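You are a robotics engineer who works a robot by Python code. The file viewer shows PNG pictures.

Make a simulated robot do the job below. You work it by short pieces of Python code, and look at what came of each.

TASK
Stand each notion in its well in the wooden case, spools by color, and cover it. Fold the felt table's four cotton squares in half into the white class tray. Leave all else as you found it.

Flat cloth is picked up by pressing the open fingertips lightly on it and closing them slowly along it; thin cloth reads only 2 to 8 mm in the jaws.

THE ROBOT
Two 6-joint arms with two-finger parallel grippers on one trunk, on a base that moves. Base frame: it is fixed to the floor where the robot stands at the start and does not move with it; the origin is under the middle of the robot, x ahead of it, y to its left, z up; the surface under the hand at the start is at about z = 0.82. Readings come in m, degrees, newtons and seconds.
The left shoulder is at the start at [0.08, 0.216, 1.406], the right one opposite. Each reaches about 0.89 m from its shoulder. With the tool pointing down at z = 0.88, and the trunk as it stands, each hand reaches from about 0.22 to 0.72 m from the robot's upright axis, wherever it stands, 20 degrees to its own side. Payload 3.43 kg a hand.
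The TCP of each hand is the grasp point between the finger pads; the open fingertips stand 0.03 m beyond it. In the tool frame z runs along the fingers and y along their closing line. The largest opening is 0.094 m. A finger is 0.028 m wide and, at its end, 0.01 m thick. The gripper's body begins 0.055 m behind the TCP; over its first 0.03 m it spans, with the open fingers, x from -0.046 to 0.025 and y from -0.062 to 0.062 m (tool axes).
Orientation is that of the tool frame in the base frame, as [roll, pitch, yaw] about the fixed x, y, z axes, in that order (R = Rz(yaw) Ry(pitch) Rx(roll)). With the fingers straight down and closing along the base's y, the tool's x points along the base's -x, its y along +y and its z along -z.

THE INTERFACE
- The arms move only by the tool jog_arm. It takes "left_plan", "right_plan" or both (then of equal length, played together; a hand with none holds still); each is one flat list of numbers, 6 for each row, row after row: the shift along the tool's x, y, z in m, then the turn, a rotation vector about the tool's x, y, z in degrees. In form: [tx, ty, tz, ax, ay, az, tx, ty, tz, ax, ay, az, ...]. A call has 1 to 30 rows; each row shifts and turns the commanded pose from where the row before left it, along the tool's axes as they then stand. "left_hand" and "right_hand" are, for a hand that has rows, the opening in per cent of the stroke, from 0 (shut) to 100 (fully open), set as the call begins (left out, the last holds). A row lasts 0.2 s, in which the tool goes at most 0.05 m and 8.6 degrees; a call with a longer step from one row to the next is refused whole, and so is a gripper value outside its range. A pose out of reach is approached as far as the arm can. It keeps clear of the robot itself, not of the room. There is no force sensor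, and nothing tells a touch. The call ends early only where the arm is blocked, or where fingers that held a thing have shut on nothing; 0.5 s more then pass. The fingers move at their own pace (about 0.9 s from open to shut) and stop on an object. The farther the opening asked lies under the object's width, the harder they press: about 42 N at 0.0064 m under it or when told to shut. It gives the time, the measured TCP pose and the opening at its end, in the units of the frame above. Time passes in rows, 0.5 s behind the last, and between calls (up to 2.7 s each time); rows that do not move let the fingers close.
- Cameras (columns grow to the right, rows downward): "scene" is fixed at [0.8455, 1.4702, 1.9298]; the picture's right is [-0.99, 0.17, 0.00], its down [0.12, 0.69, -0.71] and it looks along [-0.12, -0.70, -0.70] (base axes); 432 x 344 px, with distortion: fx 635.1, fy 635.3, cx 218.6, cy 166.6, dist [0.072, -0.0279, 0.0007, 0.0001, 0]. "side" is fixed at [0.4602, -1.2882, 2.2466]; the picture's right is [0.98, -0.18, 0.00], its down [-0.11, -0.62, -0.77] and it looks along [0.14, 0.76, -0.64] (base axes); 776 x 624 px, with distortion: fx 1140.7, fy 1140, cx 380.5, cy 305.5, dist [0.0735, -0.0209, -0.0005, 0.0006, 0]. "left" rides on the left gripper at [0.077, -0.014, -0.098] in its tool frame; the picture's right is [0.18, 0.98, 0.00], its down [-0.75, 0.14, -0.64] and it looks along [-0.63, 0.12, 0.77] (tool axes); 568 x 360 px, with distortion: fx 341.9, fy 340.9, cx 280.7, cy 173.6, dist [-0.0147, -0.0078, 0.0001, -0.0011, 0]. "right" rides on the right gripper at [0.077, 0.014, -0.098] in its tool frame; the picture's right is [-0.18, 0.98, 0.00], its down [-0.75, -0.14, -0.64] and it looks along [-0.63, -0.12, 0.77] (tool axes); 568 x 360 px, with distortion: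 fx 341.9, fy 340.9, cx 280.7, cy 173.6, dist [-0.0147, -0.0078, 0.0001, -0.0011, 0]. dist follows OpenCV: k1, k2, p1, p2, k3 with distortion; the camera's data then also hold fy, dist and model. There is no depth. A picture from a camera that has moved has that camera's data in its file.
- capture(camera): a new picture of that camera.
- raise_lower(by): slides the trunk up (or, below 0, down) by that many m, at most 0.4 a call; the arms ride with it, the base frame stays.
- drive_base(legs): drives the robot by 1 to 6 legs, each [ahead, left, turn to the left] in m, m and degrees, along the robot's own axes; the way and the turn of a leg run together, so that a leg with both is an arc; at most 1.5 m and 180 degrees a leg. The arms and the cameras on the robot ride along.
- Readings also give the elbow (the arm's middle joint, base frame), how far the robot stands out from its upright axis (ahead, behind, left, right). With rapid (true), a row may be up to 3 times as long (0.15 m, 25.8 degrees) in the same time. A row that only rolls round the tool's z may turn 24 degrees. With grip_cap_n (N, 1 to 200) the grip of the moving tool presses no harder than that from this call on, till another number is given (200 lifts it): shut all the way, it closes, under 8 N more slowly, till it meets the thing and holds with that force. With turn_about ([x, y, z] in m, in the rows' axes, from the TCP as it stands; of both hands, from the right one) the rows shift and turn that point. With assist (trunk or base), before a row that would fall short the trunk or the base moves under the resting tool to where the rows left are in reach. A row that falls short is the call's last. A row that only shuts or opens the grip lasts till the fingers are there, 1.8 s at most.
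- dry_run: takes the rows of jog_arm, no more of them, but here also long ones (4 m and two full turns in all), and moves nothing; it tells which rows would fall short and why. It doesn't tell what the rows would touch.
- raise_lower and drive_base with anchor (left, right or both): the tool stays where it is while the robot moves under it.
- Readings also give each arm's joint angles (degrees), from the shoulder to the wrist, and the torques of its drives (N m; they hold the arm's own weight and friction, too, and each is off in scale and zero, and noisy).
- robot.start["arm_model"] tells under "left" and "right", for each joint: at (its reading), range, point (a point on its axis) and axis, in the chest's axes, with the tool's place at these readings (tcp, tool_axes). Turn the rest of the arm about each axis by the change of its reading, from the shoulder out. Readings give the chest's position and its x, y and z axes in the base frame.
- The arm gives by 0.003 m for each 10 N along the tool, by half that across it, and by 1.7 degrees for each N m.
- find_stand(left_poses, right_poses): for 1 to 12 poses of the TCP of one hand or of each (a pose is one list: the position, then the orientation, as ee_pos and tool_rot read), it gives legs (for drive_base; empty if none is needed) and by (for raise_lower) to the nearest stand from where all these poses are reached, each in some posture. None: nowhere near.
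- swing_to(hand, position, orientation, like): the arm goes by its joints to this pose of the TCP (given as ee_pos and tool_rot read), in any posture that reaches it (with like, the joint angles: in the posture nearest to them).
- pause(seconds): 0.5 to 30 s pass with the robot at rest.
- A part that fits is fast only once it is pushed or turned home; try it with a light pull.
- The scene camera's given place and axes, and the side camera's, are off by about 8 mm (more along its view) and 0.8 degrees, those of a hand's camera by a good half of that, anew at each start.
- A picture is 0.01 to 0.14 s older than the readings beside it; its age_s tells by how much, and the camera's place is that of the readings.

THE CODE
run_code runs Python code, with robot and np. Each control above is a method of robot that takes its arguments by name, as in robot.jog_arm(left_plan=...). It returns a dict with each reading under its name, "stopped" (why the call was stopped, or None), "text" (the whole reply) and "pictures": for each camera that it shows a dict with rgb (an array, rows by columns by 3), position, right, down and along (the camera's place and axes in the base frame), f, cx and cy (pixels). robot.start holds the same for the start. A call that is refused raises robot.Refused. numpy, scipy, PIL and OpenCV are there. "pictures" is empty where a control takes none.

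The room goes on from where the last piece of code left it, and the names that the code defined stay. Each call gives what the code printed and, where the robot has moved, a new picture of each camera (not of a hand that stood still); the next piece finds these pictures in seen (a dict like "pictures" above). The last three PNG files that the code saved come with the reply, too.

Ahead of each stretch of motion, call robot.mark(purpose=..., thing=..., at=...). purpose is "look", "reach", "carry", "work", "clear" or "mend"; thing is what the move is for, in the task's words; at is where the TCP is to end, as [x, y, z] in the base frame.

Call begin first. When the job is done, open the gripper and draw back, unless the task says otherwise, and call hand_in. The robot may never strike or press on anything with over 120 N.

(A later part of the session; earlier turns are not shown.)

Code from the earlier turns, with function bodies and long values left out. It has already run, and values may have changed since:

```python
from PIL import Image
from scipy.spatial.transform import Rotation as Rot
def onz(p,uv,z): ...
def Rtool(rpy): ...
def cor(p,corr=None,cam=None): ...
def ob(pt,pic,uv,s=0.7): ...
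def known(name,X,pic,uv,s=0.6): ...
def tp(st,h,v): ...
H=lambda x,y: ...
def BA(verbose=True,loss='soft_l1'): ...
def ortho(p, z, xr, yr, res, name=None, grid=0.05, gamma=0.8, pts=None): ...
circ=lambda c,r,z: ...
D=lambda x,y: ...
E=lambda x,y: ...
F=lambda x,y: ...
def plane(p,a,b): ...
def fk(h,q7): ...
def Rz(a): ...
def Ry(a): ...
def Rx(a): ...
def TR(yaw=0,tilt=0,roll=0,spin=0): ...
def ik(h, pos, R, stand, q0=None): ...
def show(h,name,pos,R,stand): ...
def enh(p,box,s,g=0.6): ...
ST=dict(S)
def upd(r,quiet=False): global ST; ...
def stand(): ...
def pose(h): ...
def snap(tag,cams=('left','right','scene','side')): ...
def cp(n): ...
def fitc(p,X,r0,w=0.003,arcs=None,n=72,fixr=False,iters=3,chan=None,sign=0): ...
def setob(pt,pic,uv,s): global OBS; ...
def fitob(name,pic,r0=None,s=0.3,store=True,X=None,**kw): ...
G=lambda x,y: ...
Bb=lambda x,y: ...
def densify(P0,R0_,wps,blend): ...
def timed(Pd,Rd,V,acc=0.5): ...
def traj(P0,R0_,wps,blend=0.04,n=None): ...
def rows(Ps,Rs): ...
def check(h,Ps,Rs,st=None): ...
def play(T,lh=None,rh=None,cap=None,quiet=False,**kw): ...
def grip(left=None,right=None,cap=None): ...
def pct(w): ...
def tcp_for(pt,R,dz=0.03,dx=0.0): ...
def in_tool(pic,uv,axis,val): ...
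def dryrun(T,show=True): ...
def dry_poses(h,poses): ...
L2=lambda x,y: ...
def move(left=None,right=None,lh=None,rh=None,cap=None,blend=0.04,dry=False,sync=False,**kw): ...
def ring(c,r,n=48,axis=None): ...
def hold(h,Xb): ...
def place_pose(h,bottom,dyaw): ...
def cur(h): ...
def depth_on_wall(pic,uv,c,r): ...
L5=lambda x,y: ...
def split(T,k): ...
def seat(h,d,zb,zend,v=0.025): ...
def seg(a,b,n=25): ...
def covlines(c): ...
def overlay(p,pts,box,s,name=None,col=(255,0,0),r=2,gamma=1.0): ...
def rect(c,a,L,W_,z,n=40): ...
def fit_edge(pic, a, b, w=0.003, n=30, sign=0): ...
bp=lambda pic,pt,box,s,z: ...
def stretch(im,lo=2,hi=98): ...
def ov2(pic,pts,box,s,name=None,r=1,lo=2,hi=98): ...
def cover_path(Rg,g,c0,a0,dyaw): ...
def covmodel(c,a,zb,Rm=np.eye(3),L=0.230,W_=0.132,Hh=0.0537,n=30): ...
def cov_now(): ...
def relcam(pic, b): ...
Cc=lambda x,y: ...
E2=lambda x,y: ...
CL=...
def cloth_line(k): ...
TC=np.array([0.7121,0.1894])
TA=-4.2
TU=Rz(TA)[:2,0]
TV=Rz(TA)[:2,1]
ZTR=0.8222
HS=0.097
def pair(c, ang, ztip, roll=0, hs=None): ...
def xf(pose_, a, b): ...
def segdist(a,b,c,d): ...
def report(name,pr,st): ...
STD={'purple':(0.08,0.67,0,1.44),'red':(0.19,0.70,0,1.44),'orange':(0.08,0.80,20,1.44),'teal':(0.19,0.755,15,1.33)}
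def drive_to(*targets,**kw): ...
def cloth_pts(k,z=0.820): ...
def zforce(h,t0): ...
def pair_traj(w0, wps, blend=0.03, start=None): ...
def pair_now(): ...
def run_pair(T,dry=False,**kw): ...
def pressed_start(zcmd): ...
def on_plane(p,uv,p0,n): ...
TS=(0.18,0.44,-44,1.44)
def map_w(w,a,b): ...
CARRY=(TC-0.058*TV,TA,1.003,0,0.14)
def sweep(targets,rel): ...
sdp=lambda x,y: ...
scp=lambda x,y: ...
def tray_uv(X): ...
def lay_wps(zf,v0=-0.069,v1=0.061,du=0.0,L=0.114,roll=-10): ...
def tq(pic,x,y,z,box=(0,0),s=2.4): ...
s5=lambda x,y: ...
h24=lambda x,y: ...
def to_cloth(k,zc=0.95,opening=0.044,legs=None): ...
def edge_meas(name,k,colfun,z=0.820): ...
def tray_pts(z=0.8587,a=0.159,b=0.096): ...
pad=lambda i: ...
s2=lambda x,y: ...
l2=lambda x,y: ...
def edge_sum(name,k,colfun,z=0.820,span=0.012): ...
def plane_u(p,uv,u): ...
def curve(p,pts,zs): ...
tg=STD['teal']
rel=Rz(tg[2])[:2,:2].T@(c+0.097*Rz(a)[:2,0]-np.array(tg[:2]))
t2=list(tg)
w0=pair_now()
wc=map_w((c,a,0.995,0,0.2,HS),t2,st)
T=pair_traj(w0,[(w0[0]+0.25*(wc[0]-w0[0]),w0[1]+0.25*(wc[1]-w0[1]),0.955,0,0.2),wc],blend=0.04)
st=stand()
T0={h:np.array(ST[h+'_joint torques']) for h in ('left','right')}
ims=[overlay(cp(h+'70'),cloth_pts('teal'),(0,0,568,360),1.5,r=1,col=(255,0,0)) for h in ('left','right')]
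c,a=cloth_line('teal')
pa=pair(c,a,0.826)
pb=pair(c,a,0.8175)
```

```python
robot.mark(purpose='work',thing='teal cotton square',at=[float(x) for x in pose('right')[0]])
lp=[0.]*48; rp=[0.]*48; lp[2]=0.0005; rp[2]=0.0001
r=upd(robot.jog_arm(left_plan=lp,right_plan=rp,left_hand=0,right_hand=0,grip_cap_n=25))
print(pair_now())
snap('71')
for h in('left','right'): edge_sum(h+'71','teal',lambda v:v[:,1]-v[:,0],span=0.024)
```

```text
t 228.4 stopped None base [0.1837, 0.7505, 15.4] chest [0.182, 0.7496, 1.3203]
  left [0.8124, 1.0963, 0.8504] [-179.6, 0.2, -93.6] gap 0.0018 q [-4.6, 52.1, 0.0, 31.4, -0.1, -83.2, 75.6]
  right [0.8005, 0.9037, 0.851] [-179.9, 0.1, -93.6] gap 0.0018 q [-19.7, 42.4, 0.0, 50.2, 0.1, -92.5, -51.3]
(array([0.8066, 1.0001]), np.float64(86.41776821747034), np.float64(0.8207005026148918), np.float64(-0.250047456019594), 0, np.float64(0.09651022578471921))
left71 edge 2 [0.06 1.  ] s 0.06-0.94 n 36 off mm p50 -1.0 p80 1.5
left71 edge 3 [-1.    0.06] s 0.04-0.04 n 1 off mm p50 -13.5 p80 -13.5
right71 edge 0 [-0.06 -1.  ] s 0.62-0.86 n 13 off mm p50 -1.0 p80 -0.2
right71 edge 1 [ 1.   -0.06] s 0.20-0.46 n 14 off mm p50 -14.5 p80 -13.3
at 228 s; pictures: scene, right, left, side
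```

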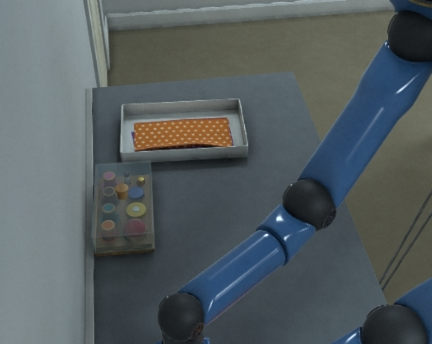

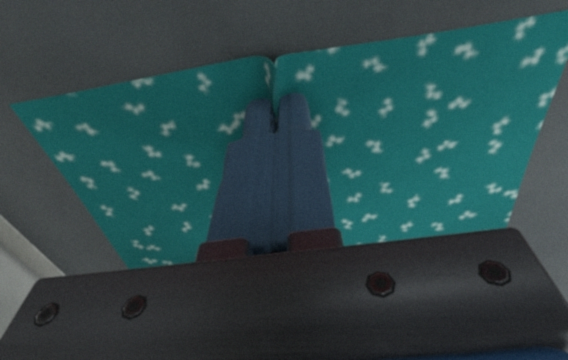

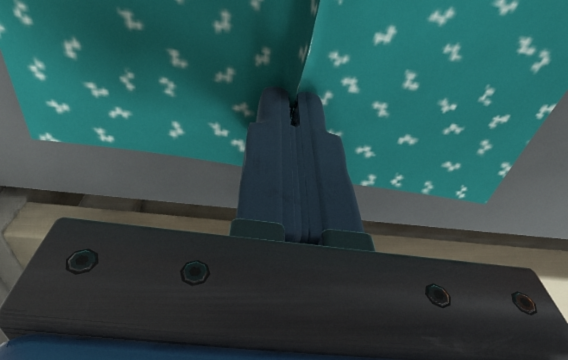

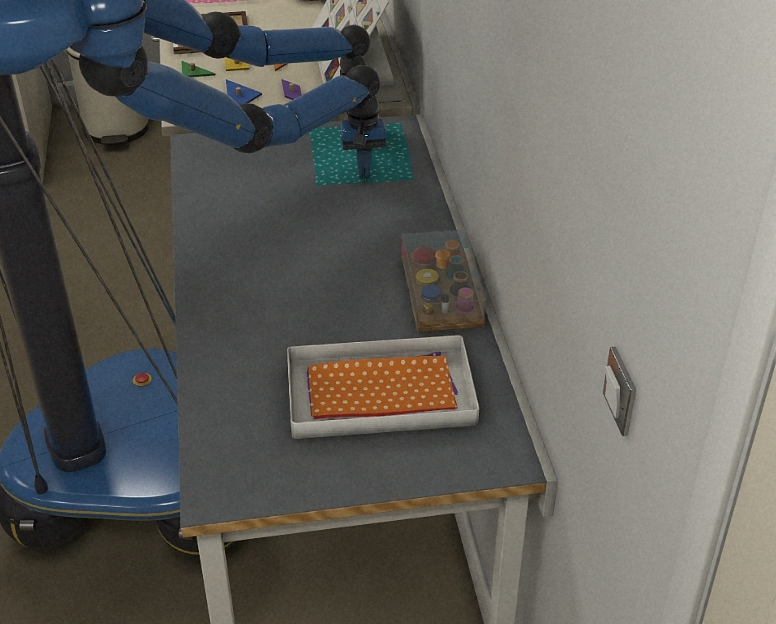

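```python
hs=pair_now()[5]
robot.mark(purpose='carry',thing='teal cotton square',at=[float(x) for x in pair(*CARRY[:4])['right'][0]])
r=upd(robot.raise_lower(by=0.12))
print(stand(),pair_now())
assert min(ST['left_gripper_opening'] if 'left_gripper_opening' in ST else 1,1)>0.001
w0=pair_now(); st=stand()
wc=map_w((TC+0.002*TU-0.066*TV,TA,1.003,0,0.13),TS,st); print(wc)
wps=[(w0[0]+0.15*(wc[0]-w0[0]),w0[1]+0.15*(wc[1]-w0[1]),0.965,0,0.1),(*wc[:4],0.13,hs-0.0003)]
r=run_pair(pair_traj(w0,wps,blend=0.015))
snap('72')
st=stand(); w=pair_now()
rel=Rz(st[2])[:2,:2].T@(w[0]+0.13*Rz(w[1])[:2,0]-np.array(st[:2]))
print(np.round(sweep([(0.085,0.585,-22),TS[:3]],rel),3))
```

```text
t 230.4 stopped None base [0.1837, 0.7505, 15.4] chest [0.1847, 0.7502, 1.4401]
  left [0.8135, 1.0967, 0.9664] [180.0, 0.0, -93.6] gap 0.0018 q [-4.6, 52.6, 0.0, 30.1, 0.0, -82.6, 75.5]
  right [0.8018, 0.9033, 0.9657] [-179.9, 0.0, -93.6] gap 0.0018 q [-19.7, 42.3, 0.0, 49.8, -0.1, -91.9, -51.3]
(0.1847, 0.7502, np.float64(15.45663530947208), 1.4401) (array([0.8077, 1.    ]), np.float64(86.55351550992278), np.float64(0.9360500228463007), np.float64(-0.04999982052713732), 0, np.float64(0.09687748907511343))
(array([0.7263, 1.0451]), np.float64(55.25663530947208), 1.0030999999999999, 0, 0.13)
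left: 9 rows, ik err 0.0001, lowest elbow [0.47 1.05 1.2 ] q min [  -5.   44.   30.   -0. -103.   41.] max [ -1.  53.  59.   0. -82.  75.] max step 6.0
right: 9 rows, ik err 0.0000, lowest elbow [0.47 0.73 1.15] q min [ -33.   33.   49.   -0. -112.  -51.] max [-20.  42.  79.   0. -92.  -6.] max step 7.0
t 233.6 stopped None base [0.1837, 0.7505, 15.4] chest [0.1842, 0.7501, 1.4402]
  left [0.78, 1.125, 1.0334] [179.9, -0.1, -124.8] gap 0.0018 q [-1.3, 43.7, 0.0, 59.2, 0.0, -103.1, 41.0]
  right [0.6708, 0.9665, 1.0347] [179.8, -0.1, -124.8] gap 0.0018 q [-33.3, 32.7, 0.0, 79.3, 0.1, -112.1, -6.4]
    left err mm [-1.1  0.8  0.3] deg [-0.03  0.14 -0.06]
    right err mm [-0.7  0.4  1.6] deg [ 0.03  0.22 -0.06]
pair (array([0.7253, 1.0458]), np.float64(55.4191653574974), np.float64(1.0040501599238612), np.float64(0.1503816436166572), 0, np.float64(0.09623993508860888))
[[  0.176   0.719   9.214   0.831   1.052]
 [  0.163   0.688   2.971   0.851   0.948]
 [  0.148   0.659  -3.272   0.86    0.843]
 [  0.13    0.632  -9.514   0.857   0.738]
 [  0.109   0.607 -15.757   0.843   0.633]
 [  0.085   0.585 -22.      0.818   0.531]
 [  0.105   0.564 -25.667   0.833   0.462]
 [  0.123   0.541 -29.333   0.843   0.393]
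 [  0.139   0.517 -33.      0.849   0.324]
 [  0.155   0.492 -36.667   0.85    0.254]
 [  0.168   0.467 -40.333   0.847   0.184]
 [  0.18    0.44  -44.      0.839   0.115]]
at 234 s; pictures: scene, right, left, side
```

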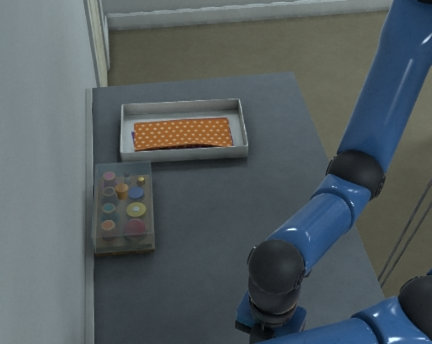

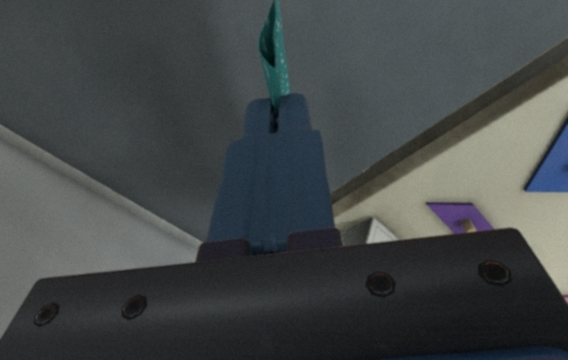

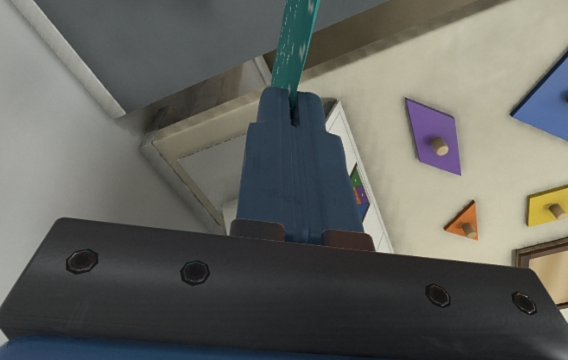

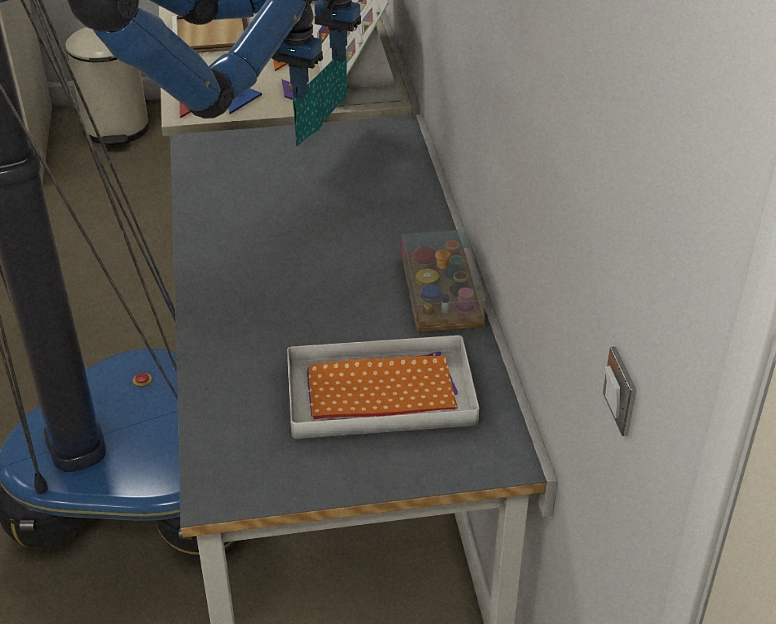

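```python
r=drive_to((0.085,0.585,-22),TS[:3])
print(pair_now())
snap('73')
ims=[overlay(cp(h+'73'),np.vstack([tray_pts(),tray_pts(ZTR)]),(100,0,568,260),2,r=1,col=(255,0,0)) for h in ('left','right')]
Image.fromarray(np.vstack(ims)).save('ov.png')
im=overlay(cp('side73'),None,(260,260,520,450),4,'ov2.png',gamma=0.7)
```

```text
legs [[-0.091, -0.174, -37.457], [0.16, -0.07, -22.0]]
t 238.4 stopped None base [0.1842, 0.4376, -44.7] chest [0.1814, 0.4383, 1.4401]
  left [0.8037, 0.1094, 1.0326] [179.8, -0.2, 175.2] gap 0.0018 q [-1.3, 43.8, 0.0, 59.0, 0.0, -103.0, 41.1]
  right [0.6125, 0.1252, 1.0342] [179.8, -0.1, 175.2] gap 0.0018 q [-33.4, 32.8, 0.0, 79.1, 0.2, -111.9, -6.4]
stand [  0.181   0.438 -44.595   1.44 ] [0.73, 0.39, 0.35, 0.35]
(array([0.708 , 0.1174]), np.float64(-4.723938986080699), np.float64(1.0034002970010043), np.float64(0.200199710547256), 0, np.float64(0.0959030133128044))
at 239 s; pictures: scene, right, left, side, ov.png, ov2.png
```

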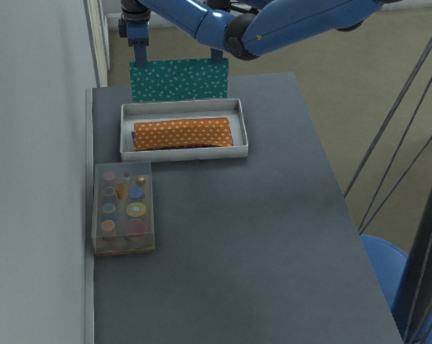

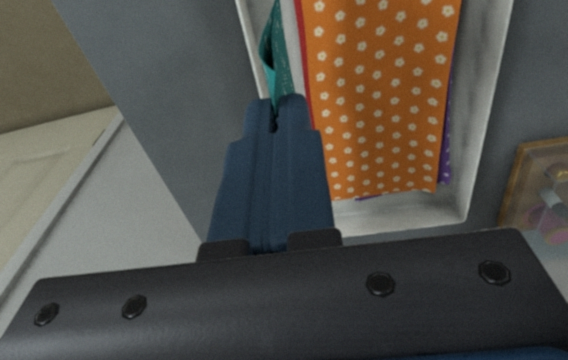

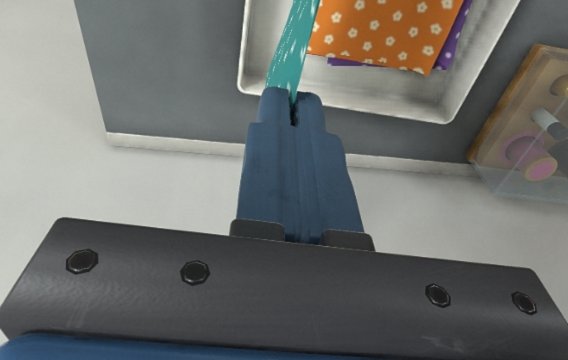

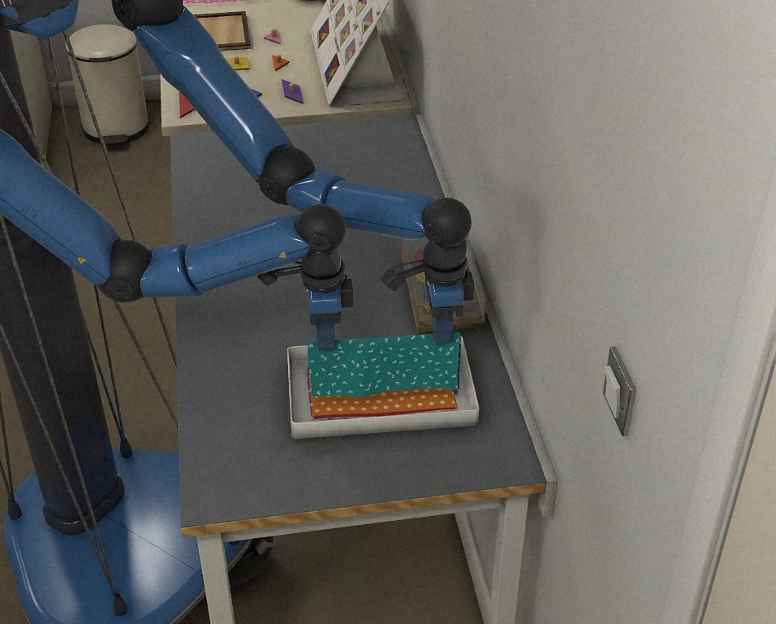

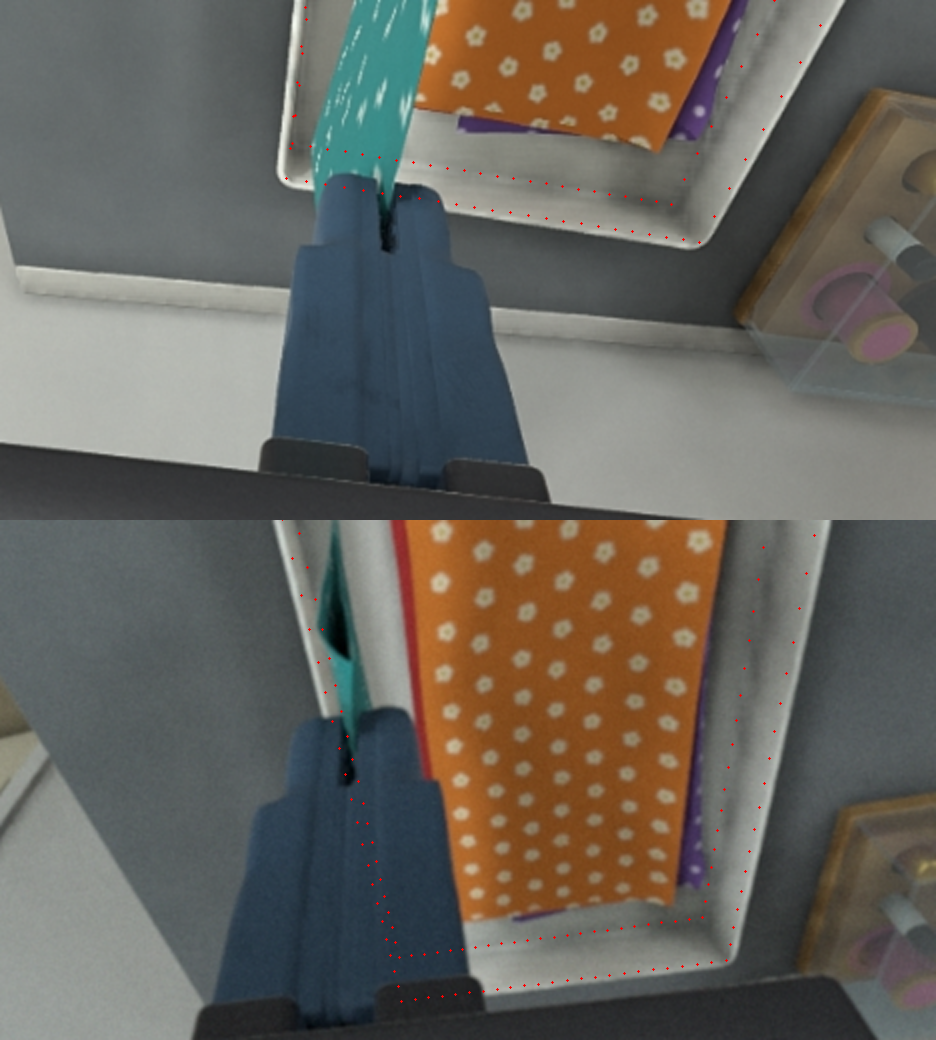

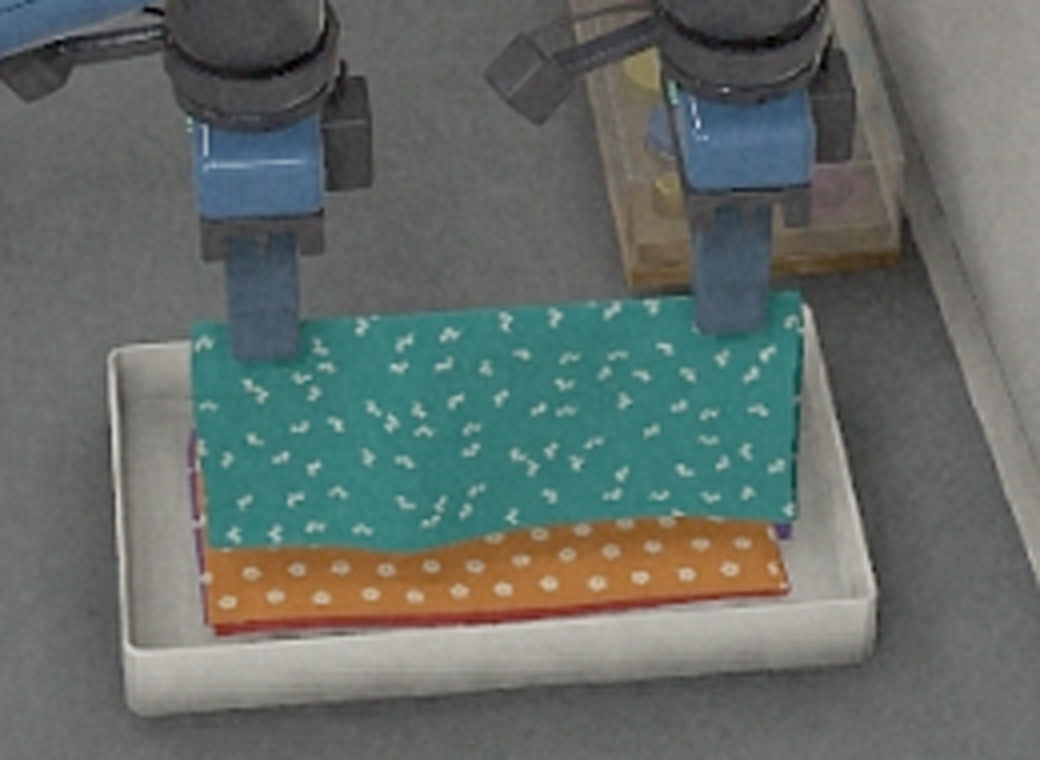

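```python
wps=lay_wps(0.8300,v0=-0.068,v1=0.046,du=0.002)
wps[-1]=(wps[-1][0],wps[-1][1],0.8495,*wps[-1][3:]); wps[-2]=(wps[-2][0],wps[-2][1],0.862,*wps[-2][3:])
robot.mark(purpose='work',thing='teal cotton square',at=[float(x) for x in pair(*wps[-1][:4])['right'][0]])
r=run_pair(pair_traj(pair_now(),wps,blend=0.012))
snap('74')
im=overlay(cp('side74'),None,(260,280,520,450),4,'ov.png',gamma=0.8)
```

```text
left: 19 rows, ik err 0.0001, lowest elbow [0.55 0.44 1.13] q min [  -1.   25.   52.   -0. -103.   27.] max [ 13.  44.  63.   9. -84.  41.] max step 3.0
right: 19 rows, ik err 0.0000, lowest elbow [0.3  0.21 1.14] q min [ -50.   30.   49.  -10. -112.   -6.] max [-33.  33.  79.   0. -84.  11.] max step 2.0
t 243.9 stopped None base [0.1842, 0.4377, -44.7] chest [0.1812, 0.4397, 1.4402]
  left [0.8126, 0.2329, 0.8791] [-170.1, 0.0, 176.0] gap 0.0018 q [12.3, 25.1, 0.0, 63.2, 8.8, -83.7, 27.6]
  right [0.6221, 0.2473, 0.8794] [-170.2, 0.0, 176.0] gap 0.0018 q [-50.1, 33.3, 0.0, 49.6, -9.7, -84.6, 10.6]
    left err mm [-0.9 -0.4  0.1] deg [ 0.1  -0.01  0.2 ]
    right err mm [-0.1 -0.   0.4] deg [ 0.2  -0.01  0.2 ]
pair (array([0.717, 0.235]), np.float64(-4.338270148801913), np.float64(0.849692241630426), np.float64(-9.849831695267095), 0, np.float64(0.09552199801237818))
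at 244 s; pictures: scene, right, left, side, ov.png
```

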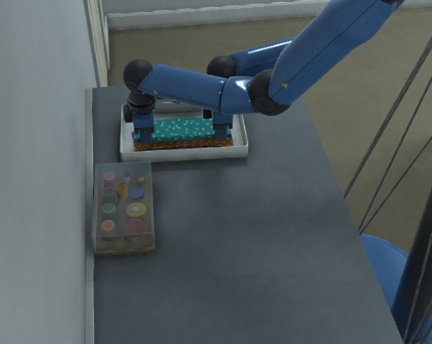

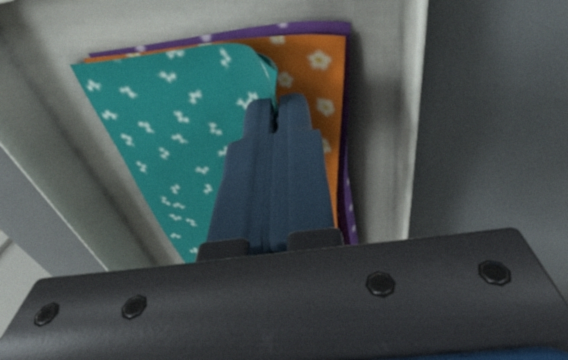

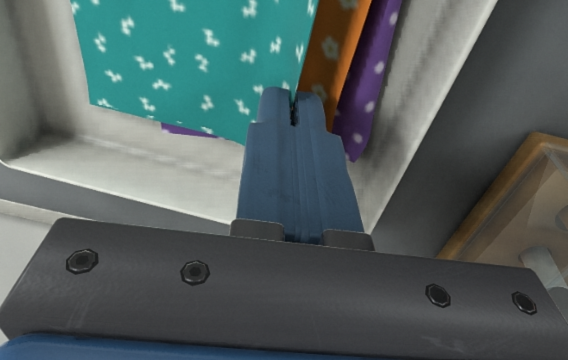

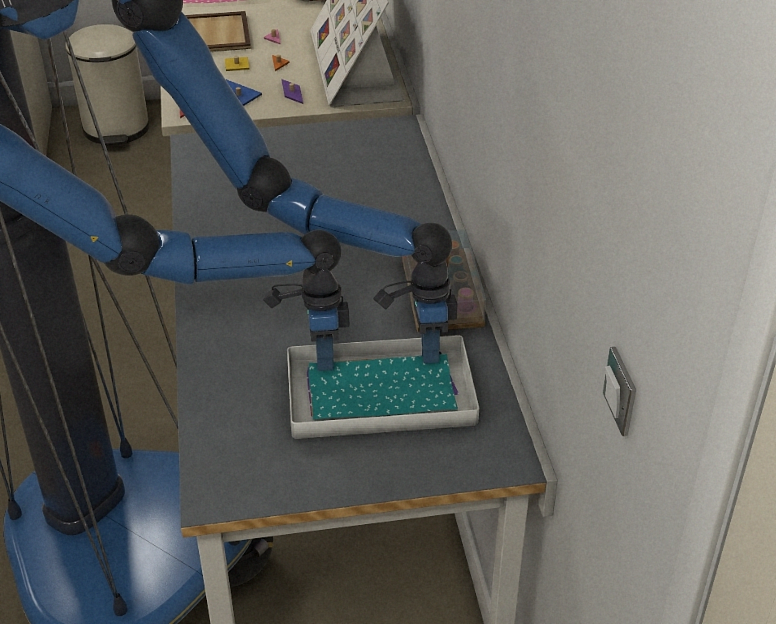

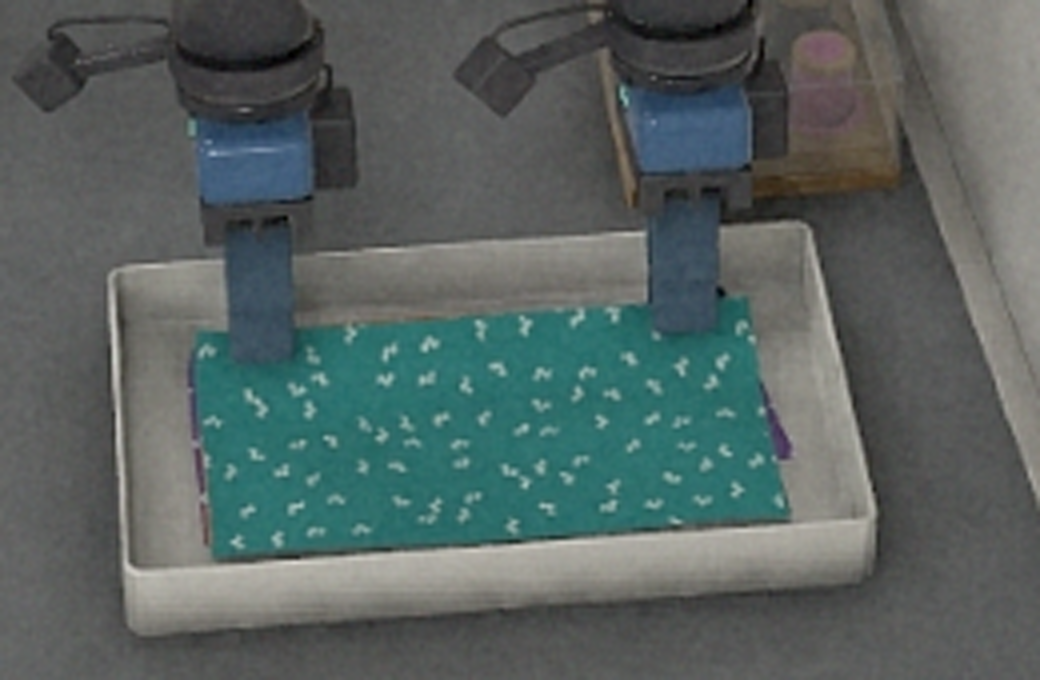

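```python
w=pair_now(); c,ang,z=w[0],w[1],w[2]
robot.mark(purpose='clear',thing='teal cotton square',at=[float(x) for x in pair(c+0.006*TV,ang,0.91,-3)['right'][0]])
grip(left=pct(0.015),right=pct(0.015))
r=run_pair(pair_traj(pair_now(),[(c+0.005*TV,ang,z+0.016,-10,0.04),(c+0.006*TV,ang,0.91,-3,0.1)],blend=0.01))
snap('75')
im=overlay(cp('side75'),None,(260,280,520,450),4,gamma=0.7)
im2=overlay(cp('scene75'),None,(105,80,265,170),6.5,gamma=0.7)
Image.fromarray(np.vstack([im,im2])).save('ov.png')
ims=[overlay(cp(h+'75'),None,(40,0,440,220),2.6,gamma=0.8) for h in ('left','right')]
Image.fromarray(np.vstack(ims)).save('ov2.png')
```

```text
t 244.7 stopped None base [0.1842, 0.4377, -44.7] chest [0.1812, 0.4397, 1.4402]
  left [0.813, 0.2332, 0.8792] [-170.1, 0.0, 176.0] gap 0.015 q [12.3, 25.1, 0.0, 63.1, 8.8, -83.7, 27.6]
  right [0.6214, 0.2473, 0.8795] [-170.2, -0.1, 176.0] gap 0.015 q [-50.1, 33.1, 0.0, 49.9, -9.7, -84.8, 10.6]
    left err mm [0.4 0.3 0.1] deg [0. 0. 0.]
    right err mm [-0.7  0.   0.1] deg [0.01 0.1  0.  ]
left: 6 rows, ik err 0.0001, lowest elbow [0.55 0.44 1.13] q min [ 10.  24.  63.   3. -97.  27.] max [ 13.  27.  72.   9. -84.  30.] max step 4.0
right: 6 rows, ik err 0.0001, lowest elbow [0.3  0.24 1.15] q min [-51.  31.  50. -10. -96.   7.] max [-48.  33.  65.  -3. -85.  11.] max step 5.0
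t 246.4 stopped None base [0.1842, 0.4377, -44.7] chest [0.1814, 0.4397, 1.4401]
  left [0.8135, 0.2355, 0.9396] [-176.9, 0.0, 175.5] gap 0.015 q [10.2, 26.6, 0.0, 72.3, 2.7, -97.3, 30.3]
  right [0.6218, 0.2502, 0.9394] [-176.8, 0.5, 175.5] gap 0.015 q [-48.0, 30.4, 0.0, 65.9, -3.2, -96.2, 7.5]
    left err mm [ 0.1  0.2 -0.4] deg [-0.1   0.01 -0.16]
    right err mm [ 0.1  0.4 -0.6] deg [-0.24 -0.48 -0.16]
pair (array([0.7177, 0.2412]), np.float64(-4.36923386302751), np.float64(0.9095459087458507), np.float64(-3.1506204885048334), 0, np.float64(0.09600080690039324))
at 246 s; pictures: scene, right, left, side, ov.png, ov2.png
```

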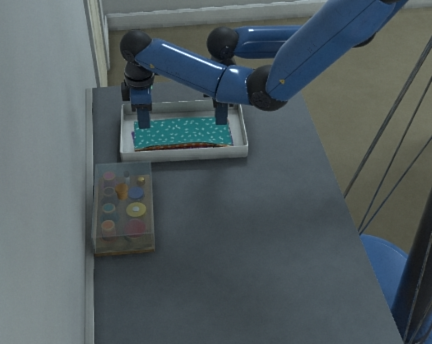

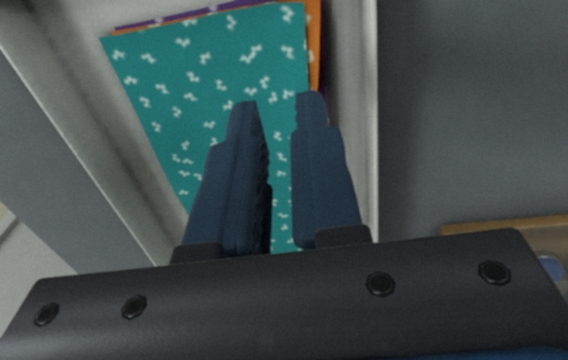

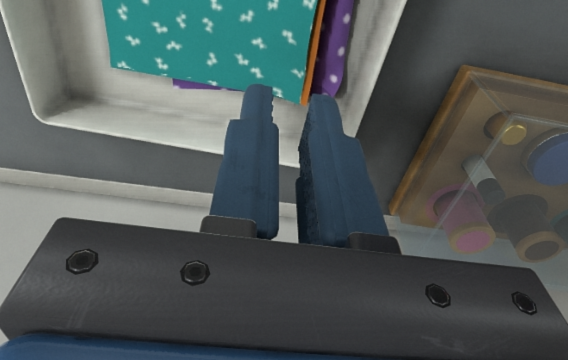

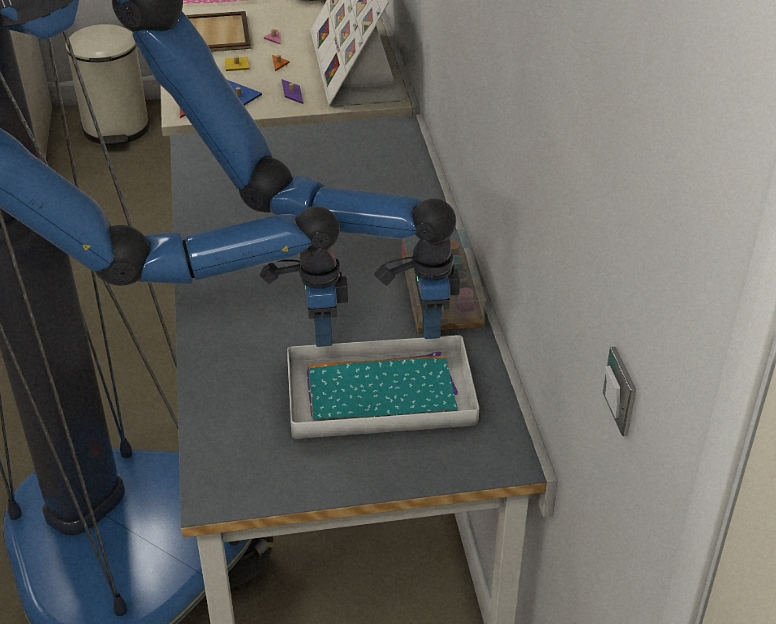

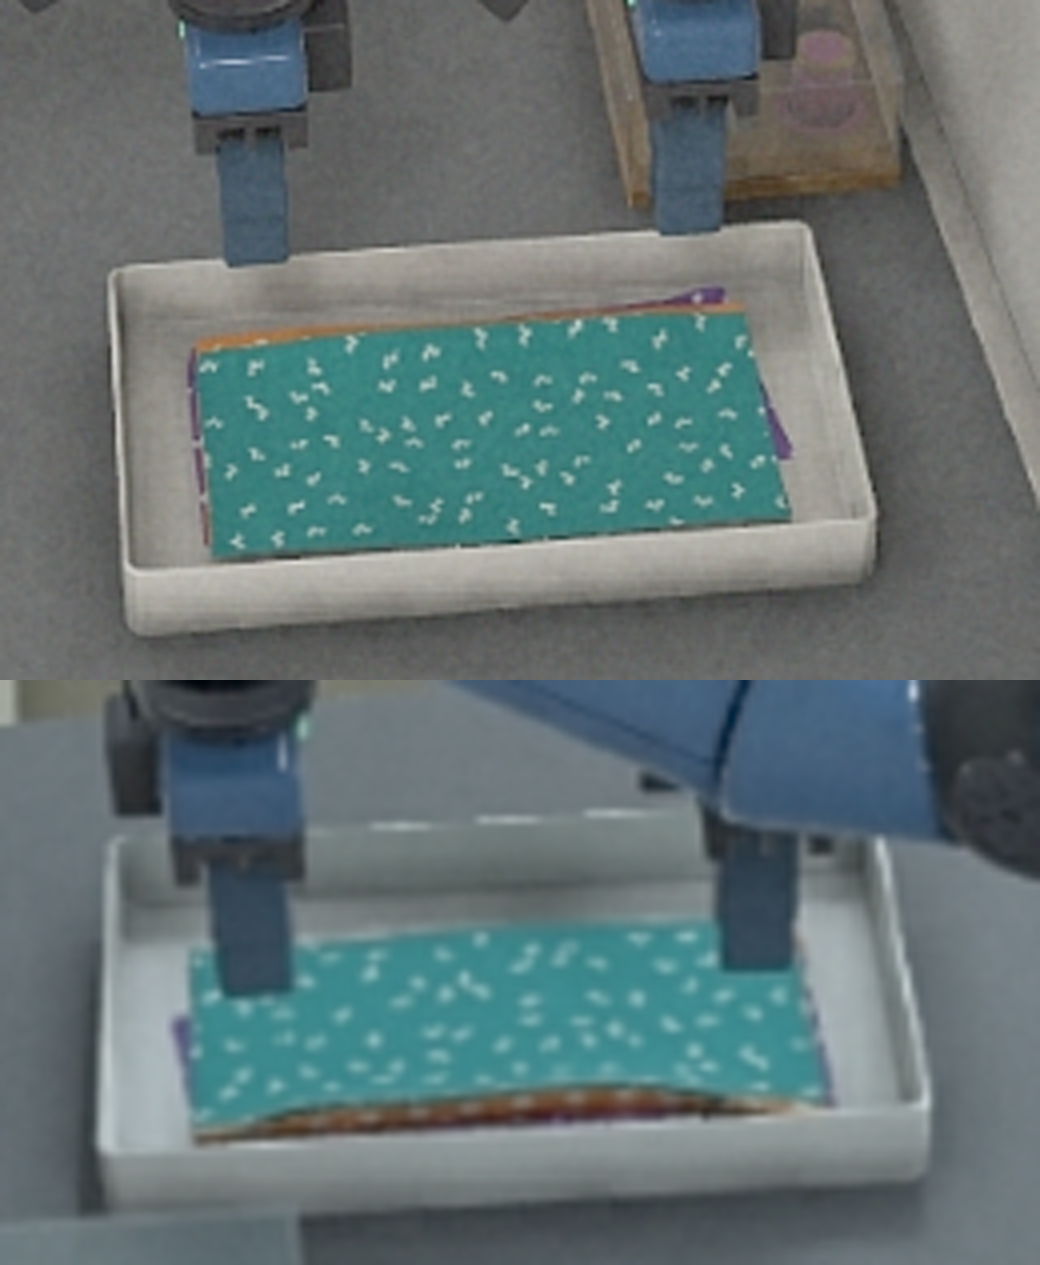

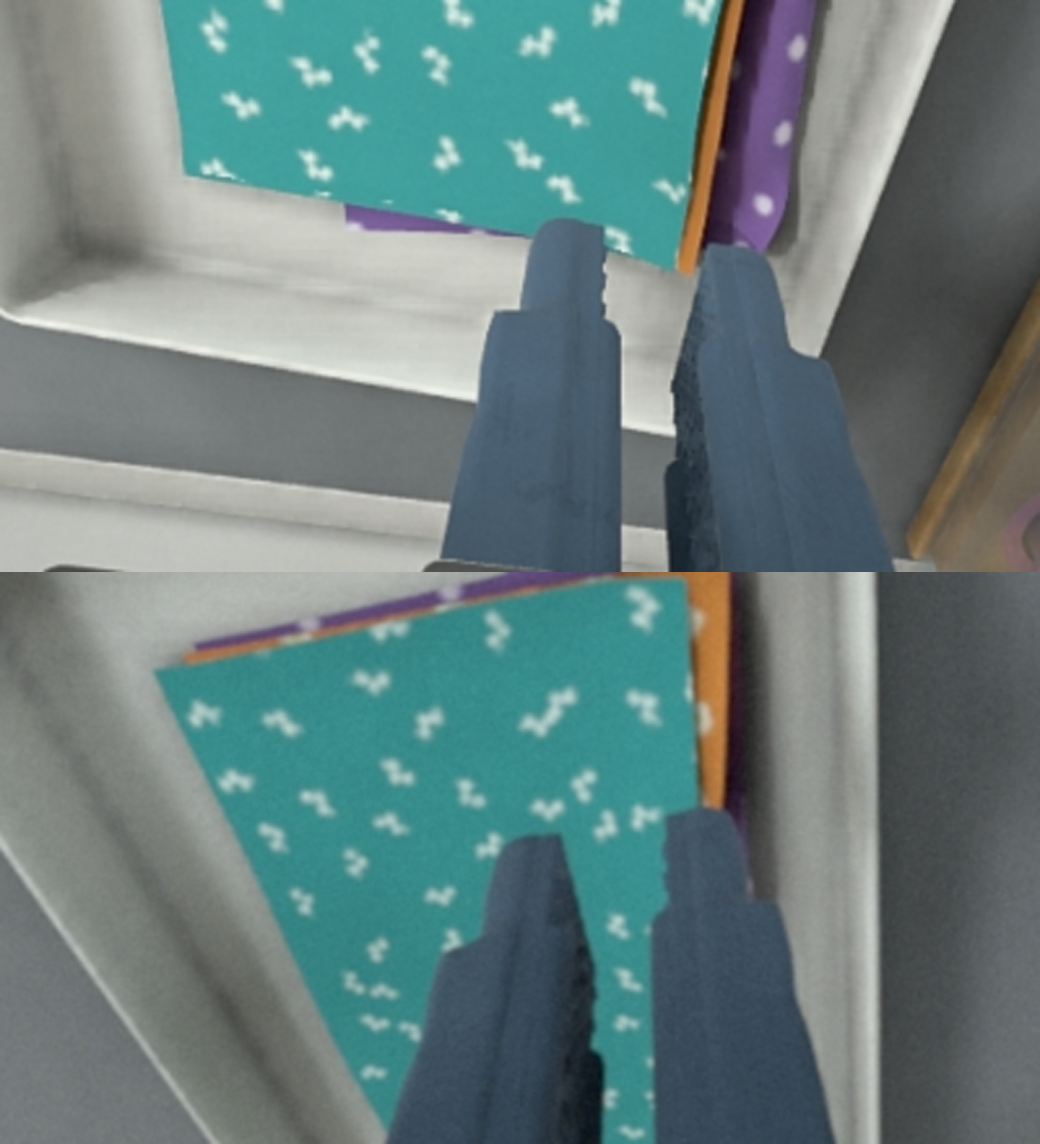

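```python
st=stand(); fw=Rz(st[2])[:,0]; lf=Rz(st[2])[:,1]
Rt=Rot.from_rotvec(-np.radians(22)*lf).as_matrix()
W={}
for h,back,side in(('left',0.11,-0.02),('right',0.03,-0.12)):
    p,R=pose(h); R2=Rt@Rz(-20)@R
    W[h]=[(p+np.array([0,0,0.045]),R,0.14),(p-back*fw+side*lf+np.array([0,0,0.125]),R2,0.16)]
    print(h,W[h][1][0].round(3),R2[:,2].round(2))
T=move(left=W['left'],right=W['right'],sync=True,dry=True)
d=dryrun(T,False)['text']
if 'fall short' not in d:
    robot.mark(purpose='clear',thing='white class tray',at=[float(x) for x in W['right'][1][0]])
    r=move(left=W['left'],right=W['right'],sync=True,lh=100,rh=100)
    snap('76')
    im=overlay(cp('side76'),None,(260,215,520,450),4,'ov.png',gamma=0.75)
    im2=overlay(cp('scene76'),None,(80,85,265,265),5.5,'ov2.png',gamma=0.7)
```

```text
left [0.721 0.298 1.065] [ 0.24 -0.31 -0.92]
right [0.516 0.186 1.064] [ 0.25 -0.32 -0.92]
left: 8 rows, ik err 0.0000, lowest elbow [0.44 0.5  1.08] q min [  10.    4.   72.    3. -108.   11.] max [ 13.  27. 125.   8. -97.  30.] max step 10.0
right: 8 rows, ik err 0.0000, lowest elbow [0.19 0.24 1.09] q min [ -48.   11.   66.  -21. -111.    7.] max [-48.  30. 116.  -3. -96.  18.] max step 10.0
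every row is in reach
left: 8 rows, ik err 0.0000, lowest elbow [0.44 0.5  1.08] q min [  10.    4.   72.    3. -108.   11.] max [ 13.  27. 125.   8. -97.  30.] max step 10.0
right: 8 rows, ik err 0.0000, lowest elbow [0.19 0.24 1.09] q min [ -48.   11.   66.  -21. -111.    7.] max [-48.  30. 116.  -3. -96.  18.] max step 10.0
t 248.4 stopped None base [0.1842, 0.4377, -44.7] chest [0.1815, 0.4397, 1.4402]
  left [0.721, 0.2989, 1.0647] [-168.9, 20.7, 156.6] gap 0.0936 q [12.9, 3.9, 0.0, 125.3, 8.4, -107.0, 10.3]
  right [0.5166, 0.1864, 1.0659] [-169.1, 21.0, 156.7] gap 0.0936 q [-47.7, 10.8, 0.0, 116.5, -20.5, -111.8, 18.1]
    left err mm [-0.1  0.4  0.1] deg [-0.13 -0.05 -0.37]
    right err mm [0.4 0.6 1.5] deg [ 0.23  0.01 -0.23]
at 248 s; pictures: scene, right, left, side, ov.png, ov2.png
```

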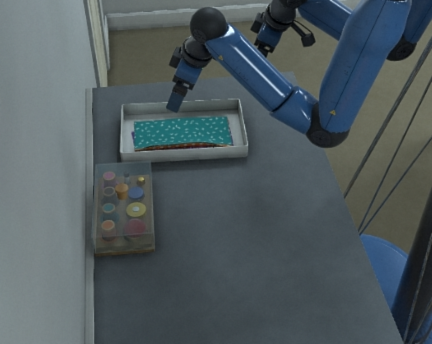

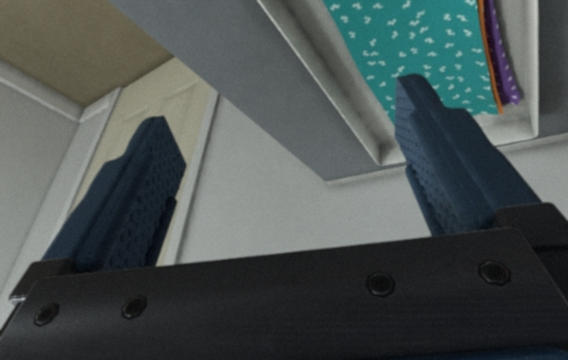

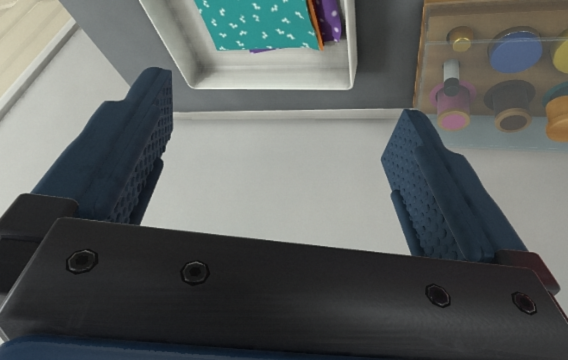

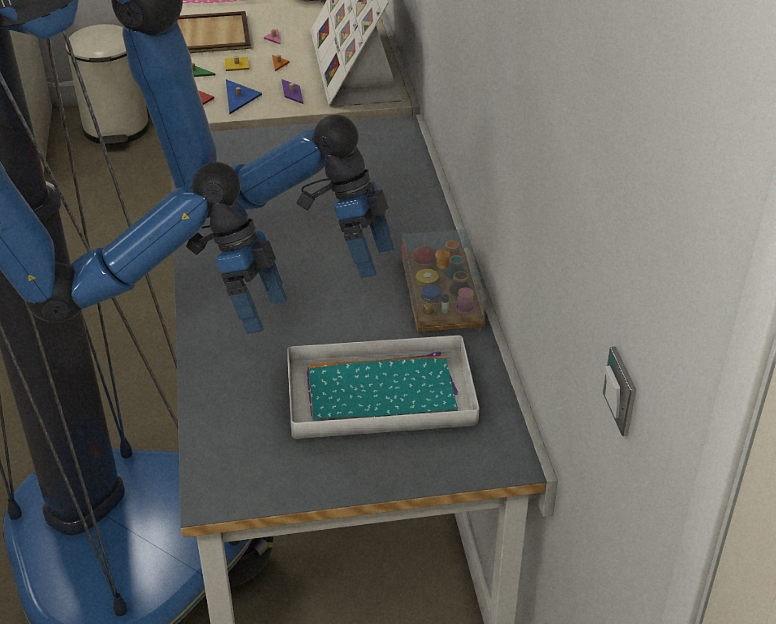

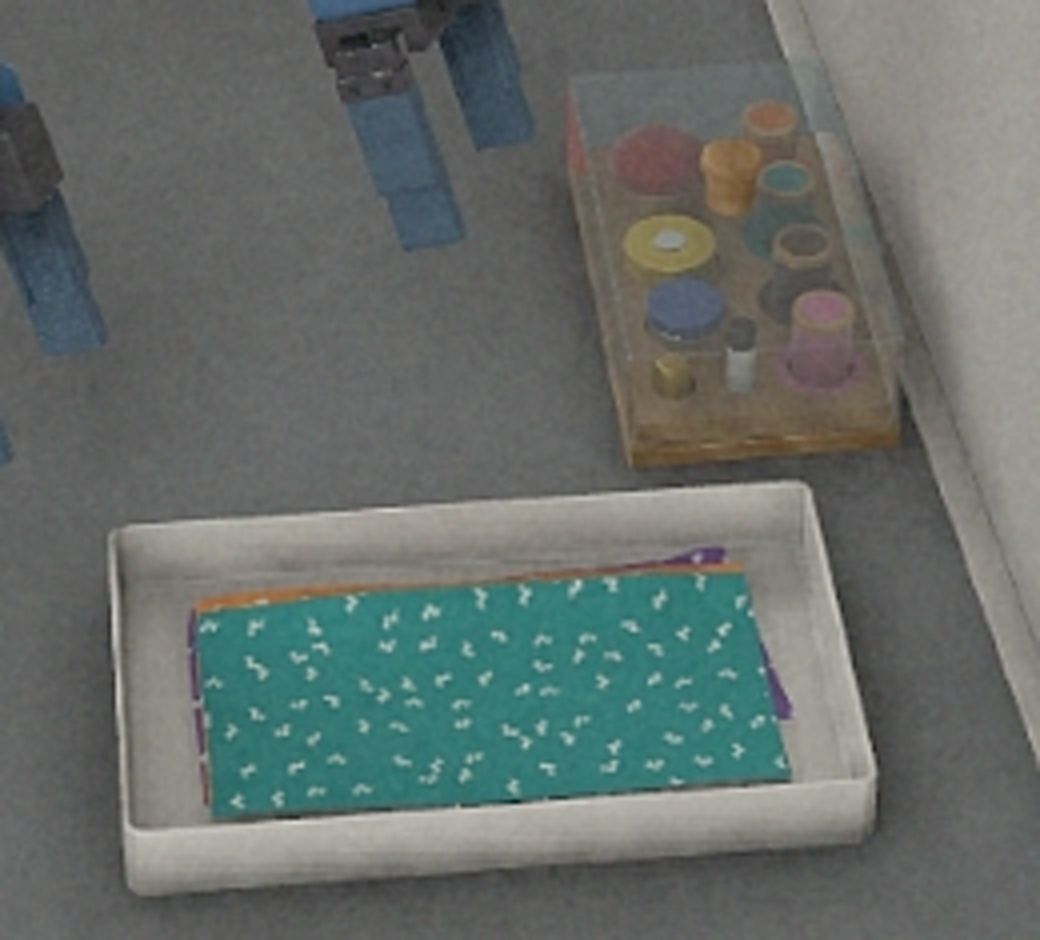

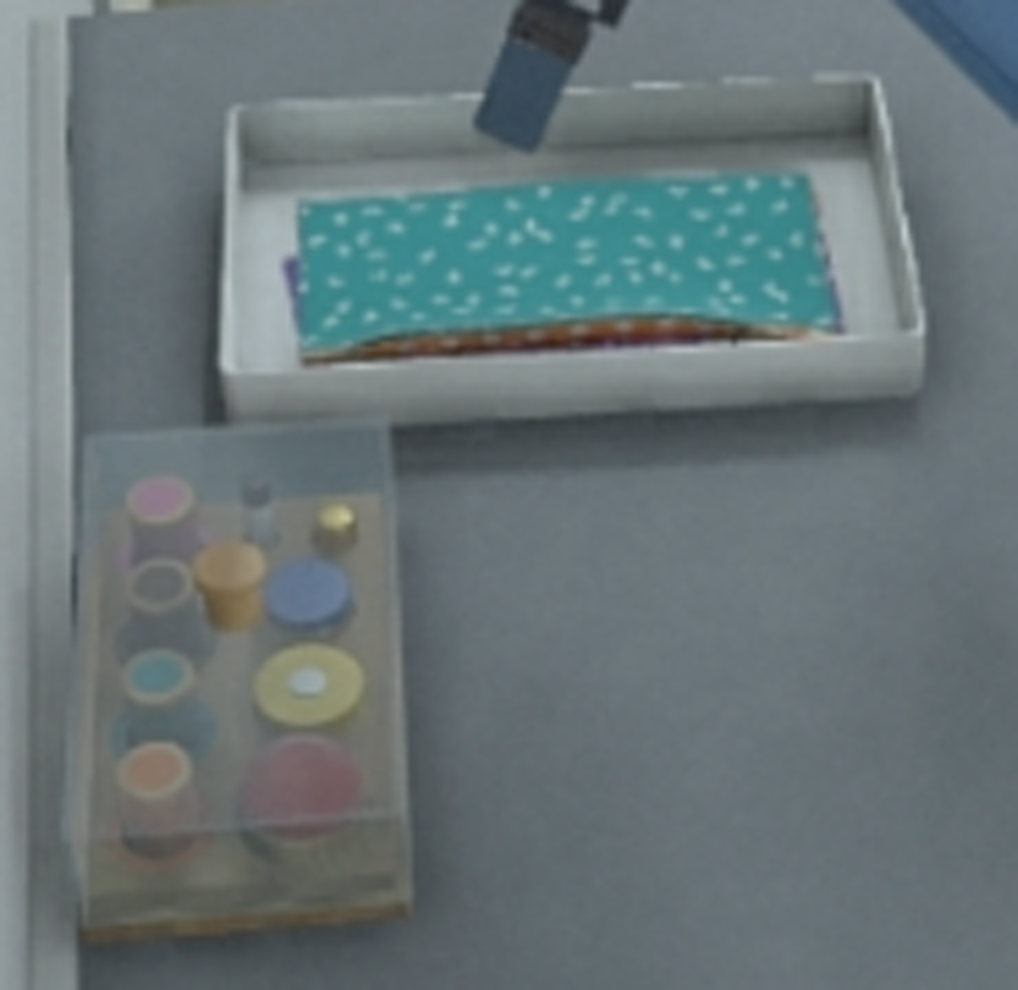

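```python
a0=robot.start['pictures']['side']['rgb']; a1=cp('side76')['rgb']
box=(50,0,660,560)
Image.fromarray(np.hstack([a0[box[1]:box[3],box[0]:box[2]],a1[box[1]:box[3],box[0]:box[2]]])).save('cmp.png')
pS=cp('side76'); pC=cp('scene76')
sp=[(260+(x+0.5)/4-0.5,215+(y+0.5)/4-0.5) for x,y in ((199,613),(300,601),(400,589),(500,583),(600,577),(700,574),(745,573))]
cpts=[(80+(x+0.5)/5.5-0.5,85+(y+0.5)/5.5-0.5) for x,y in ((302,352),(350,343),(400,330),(500,322),(600,314),(680,312),(760,322),(830,328))]
zs=np.linspace(0.822,0.87,49); A=curve(pS,sp,zs); B=curve(pC,cpts,zs)
for u in (-0.11,-0.05,0,0.05,0.12):
    d=[np.interp(u,a_[:,0],a_[:,1])-np.interp(u,b_[::-1,0],b_[::-1,1]) for a_,b_ in zip(A,B)]
    k=int(np.argmin(np.abs(d))); print(u,'z',zs[k].round(4),'v',np.interp(u,A[k][:,0],A[k][:,1]).round(3))
for x,y in ((213,816),(791,779)): print(tray_uv(onz(pS,(260+(x+0.5)/4-0.5,215+(y+0.5)/4-0.5),0.829)).round(3))
```

```text
-0.11 z 0.836 v 0.063
-0.05 z 0.845 v 0.057
0 z 0.846 v 0.057
0.05 z 0.845 v 0.057
0.12 z 0.838 v 0.061
[-0.123 -0.062  0.829]
[ 0.131 -0.065  0.829]
at 248 s; pictures: cmp.png
```

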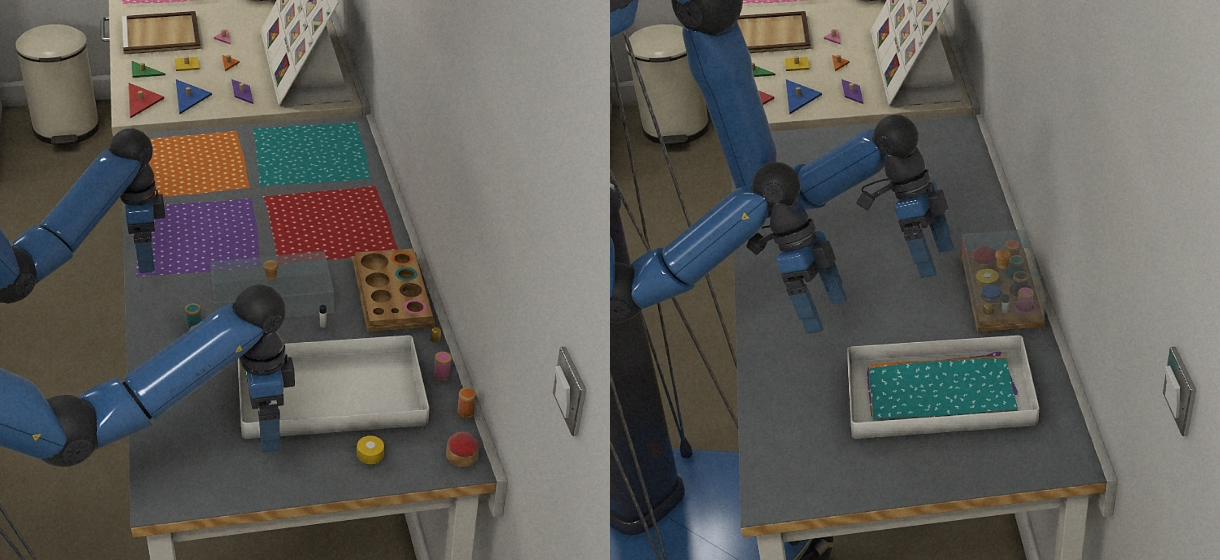

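Request:
hand_in()

```text
Handed in.
```

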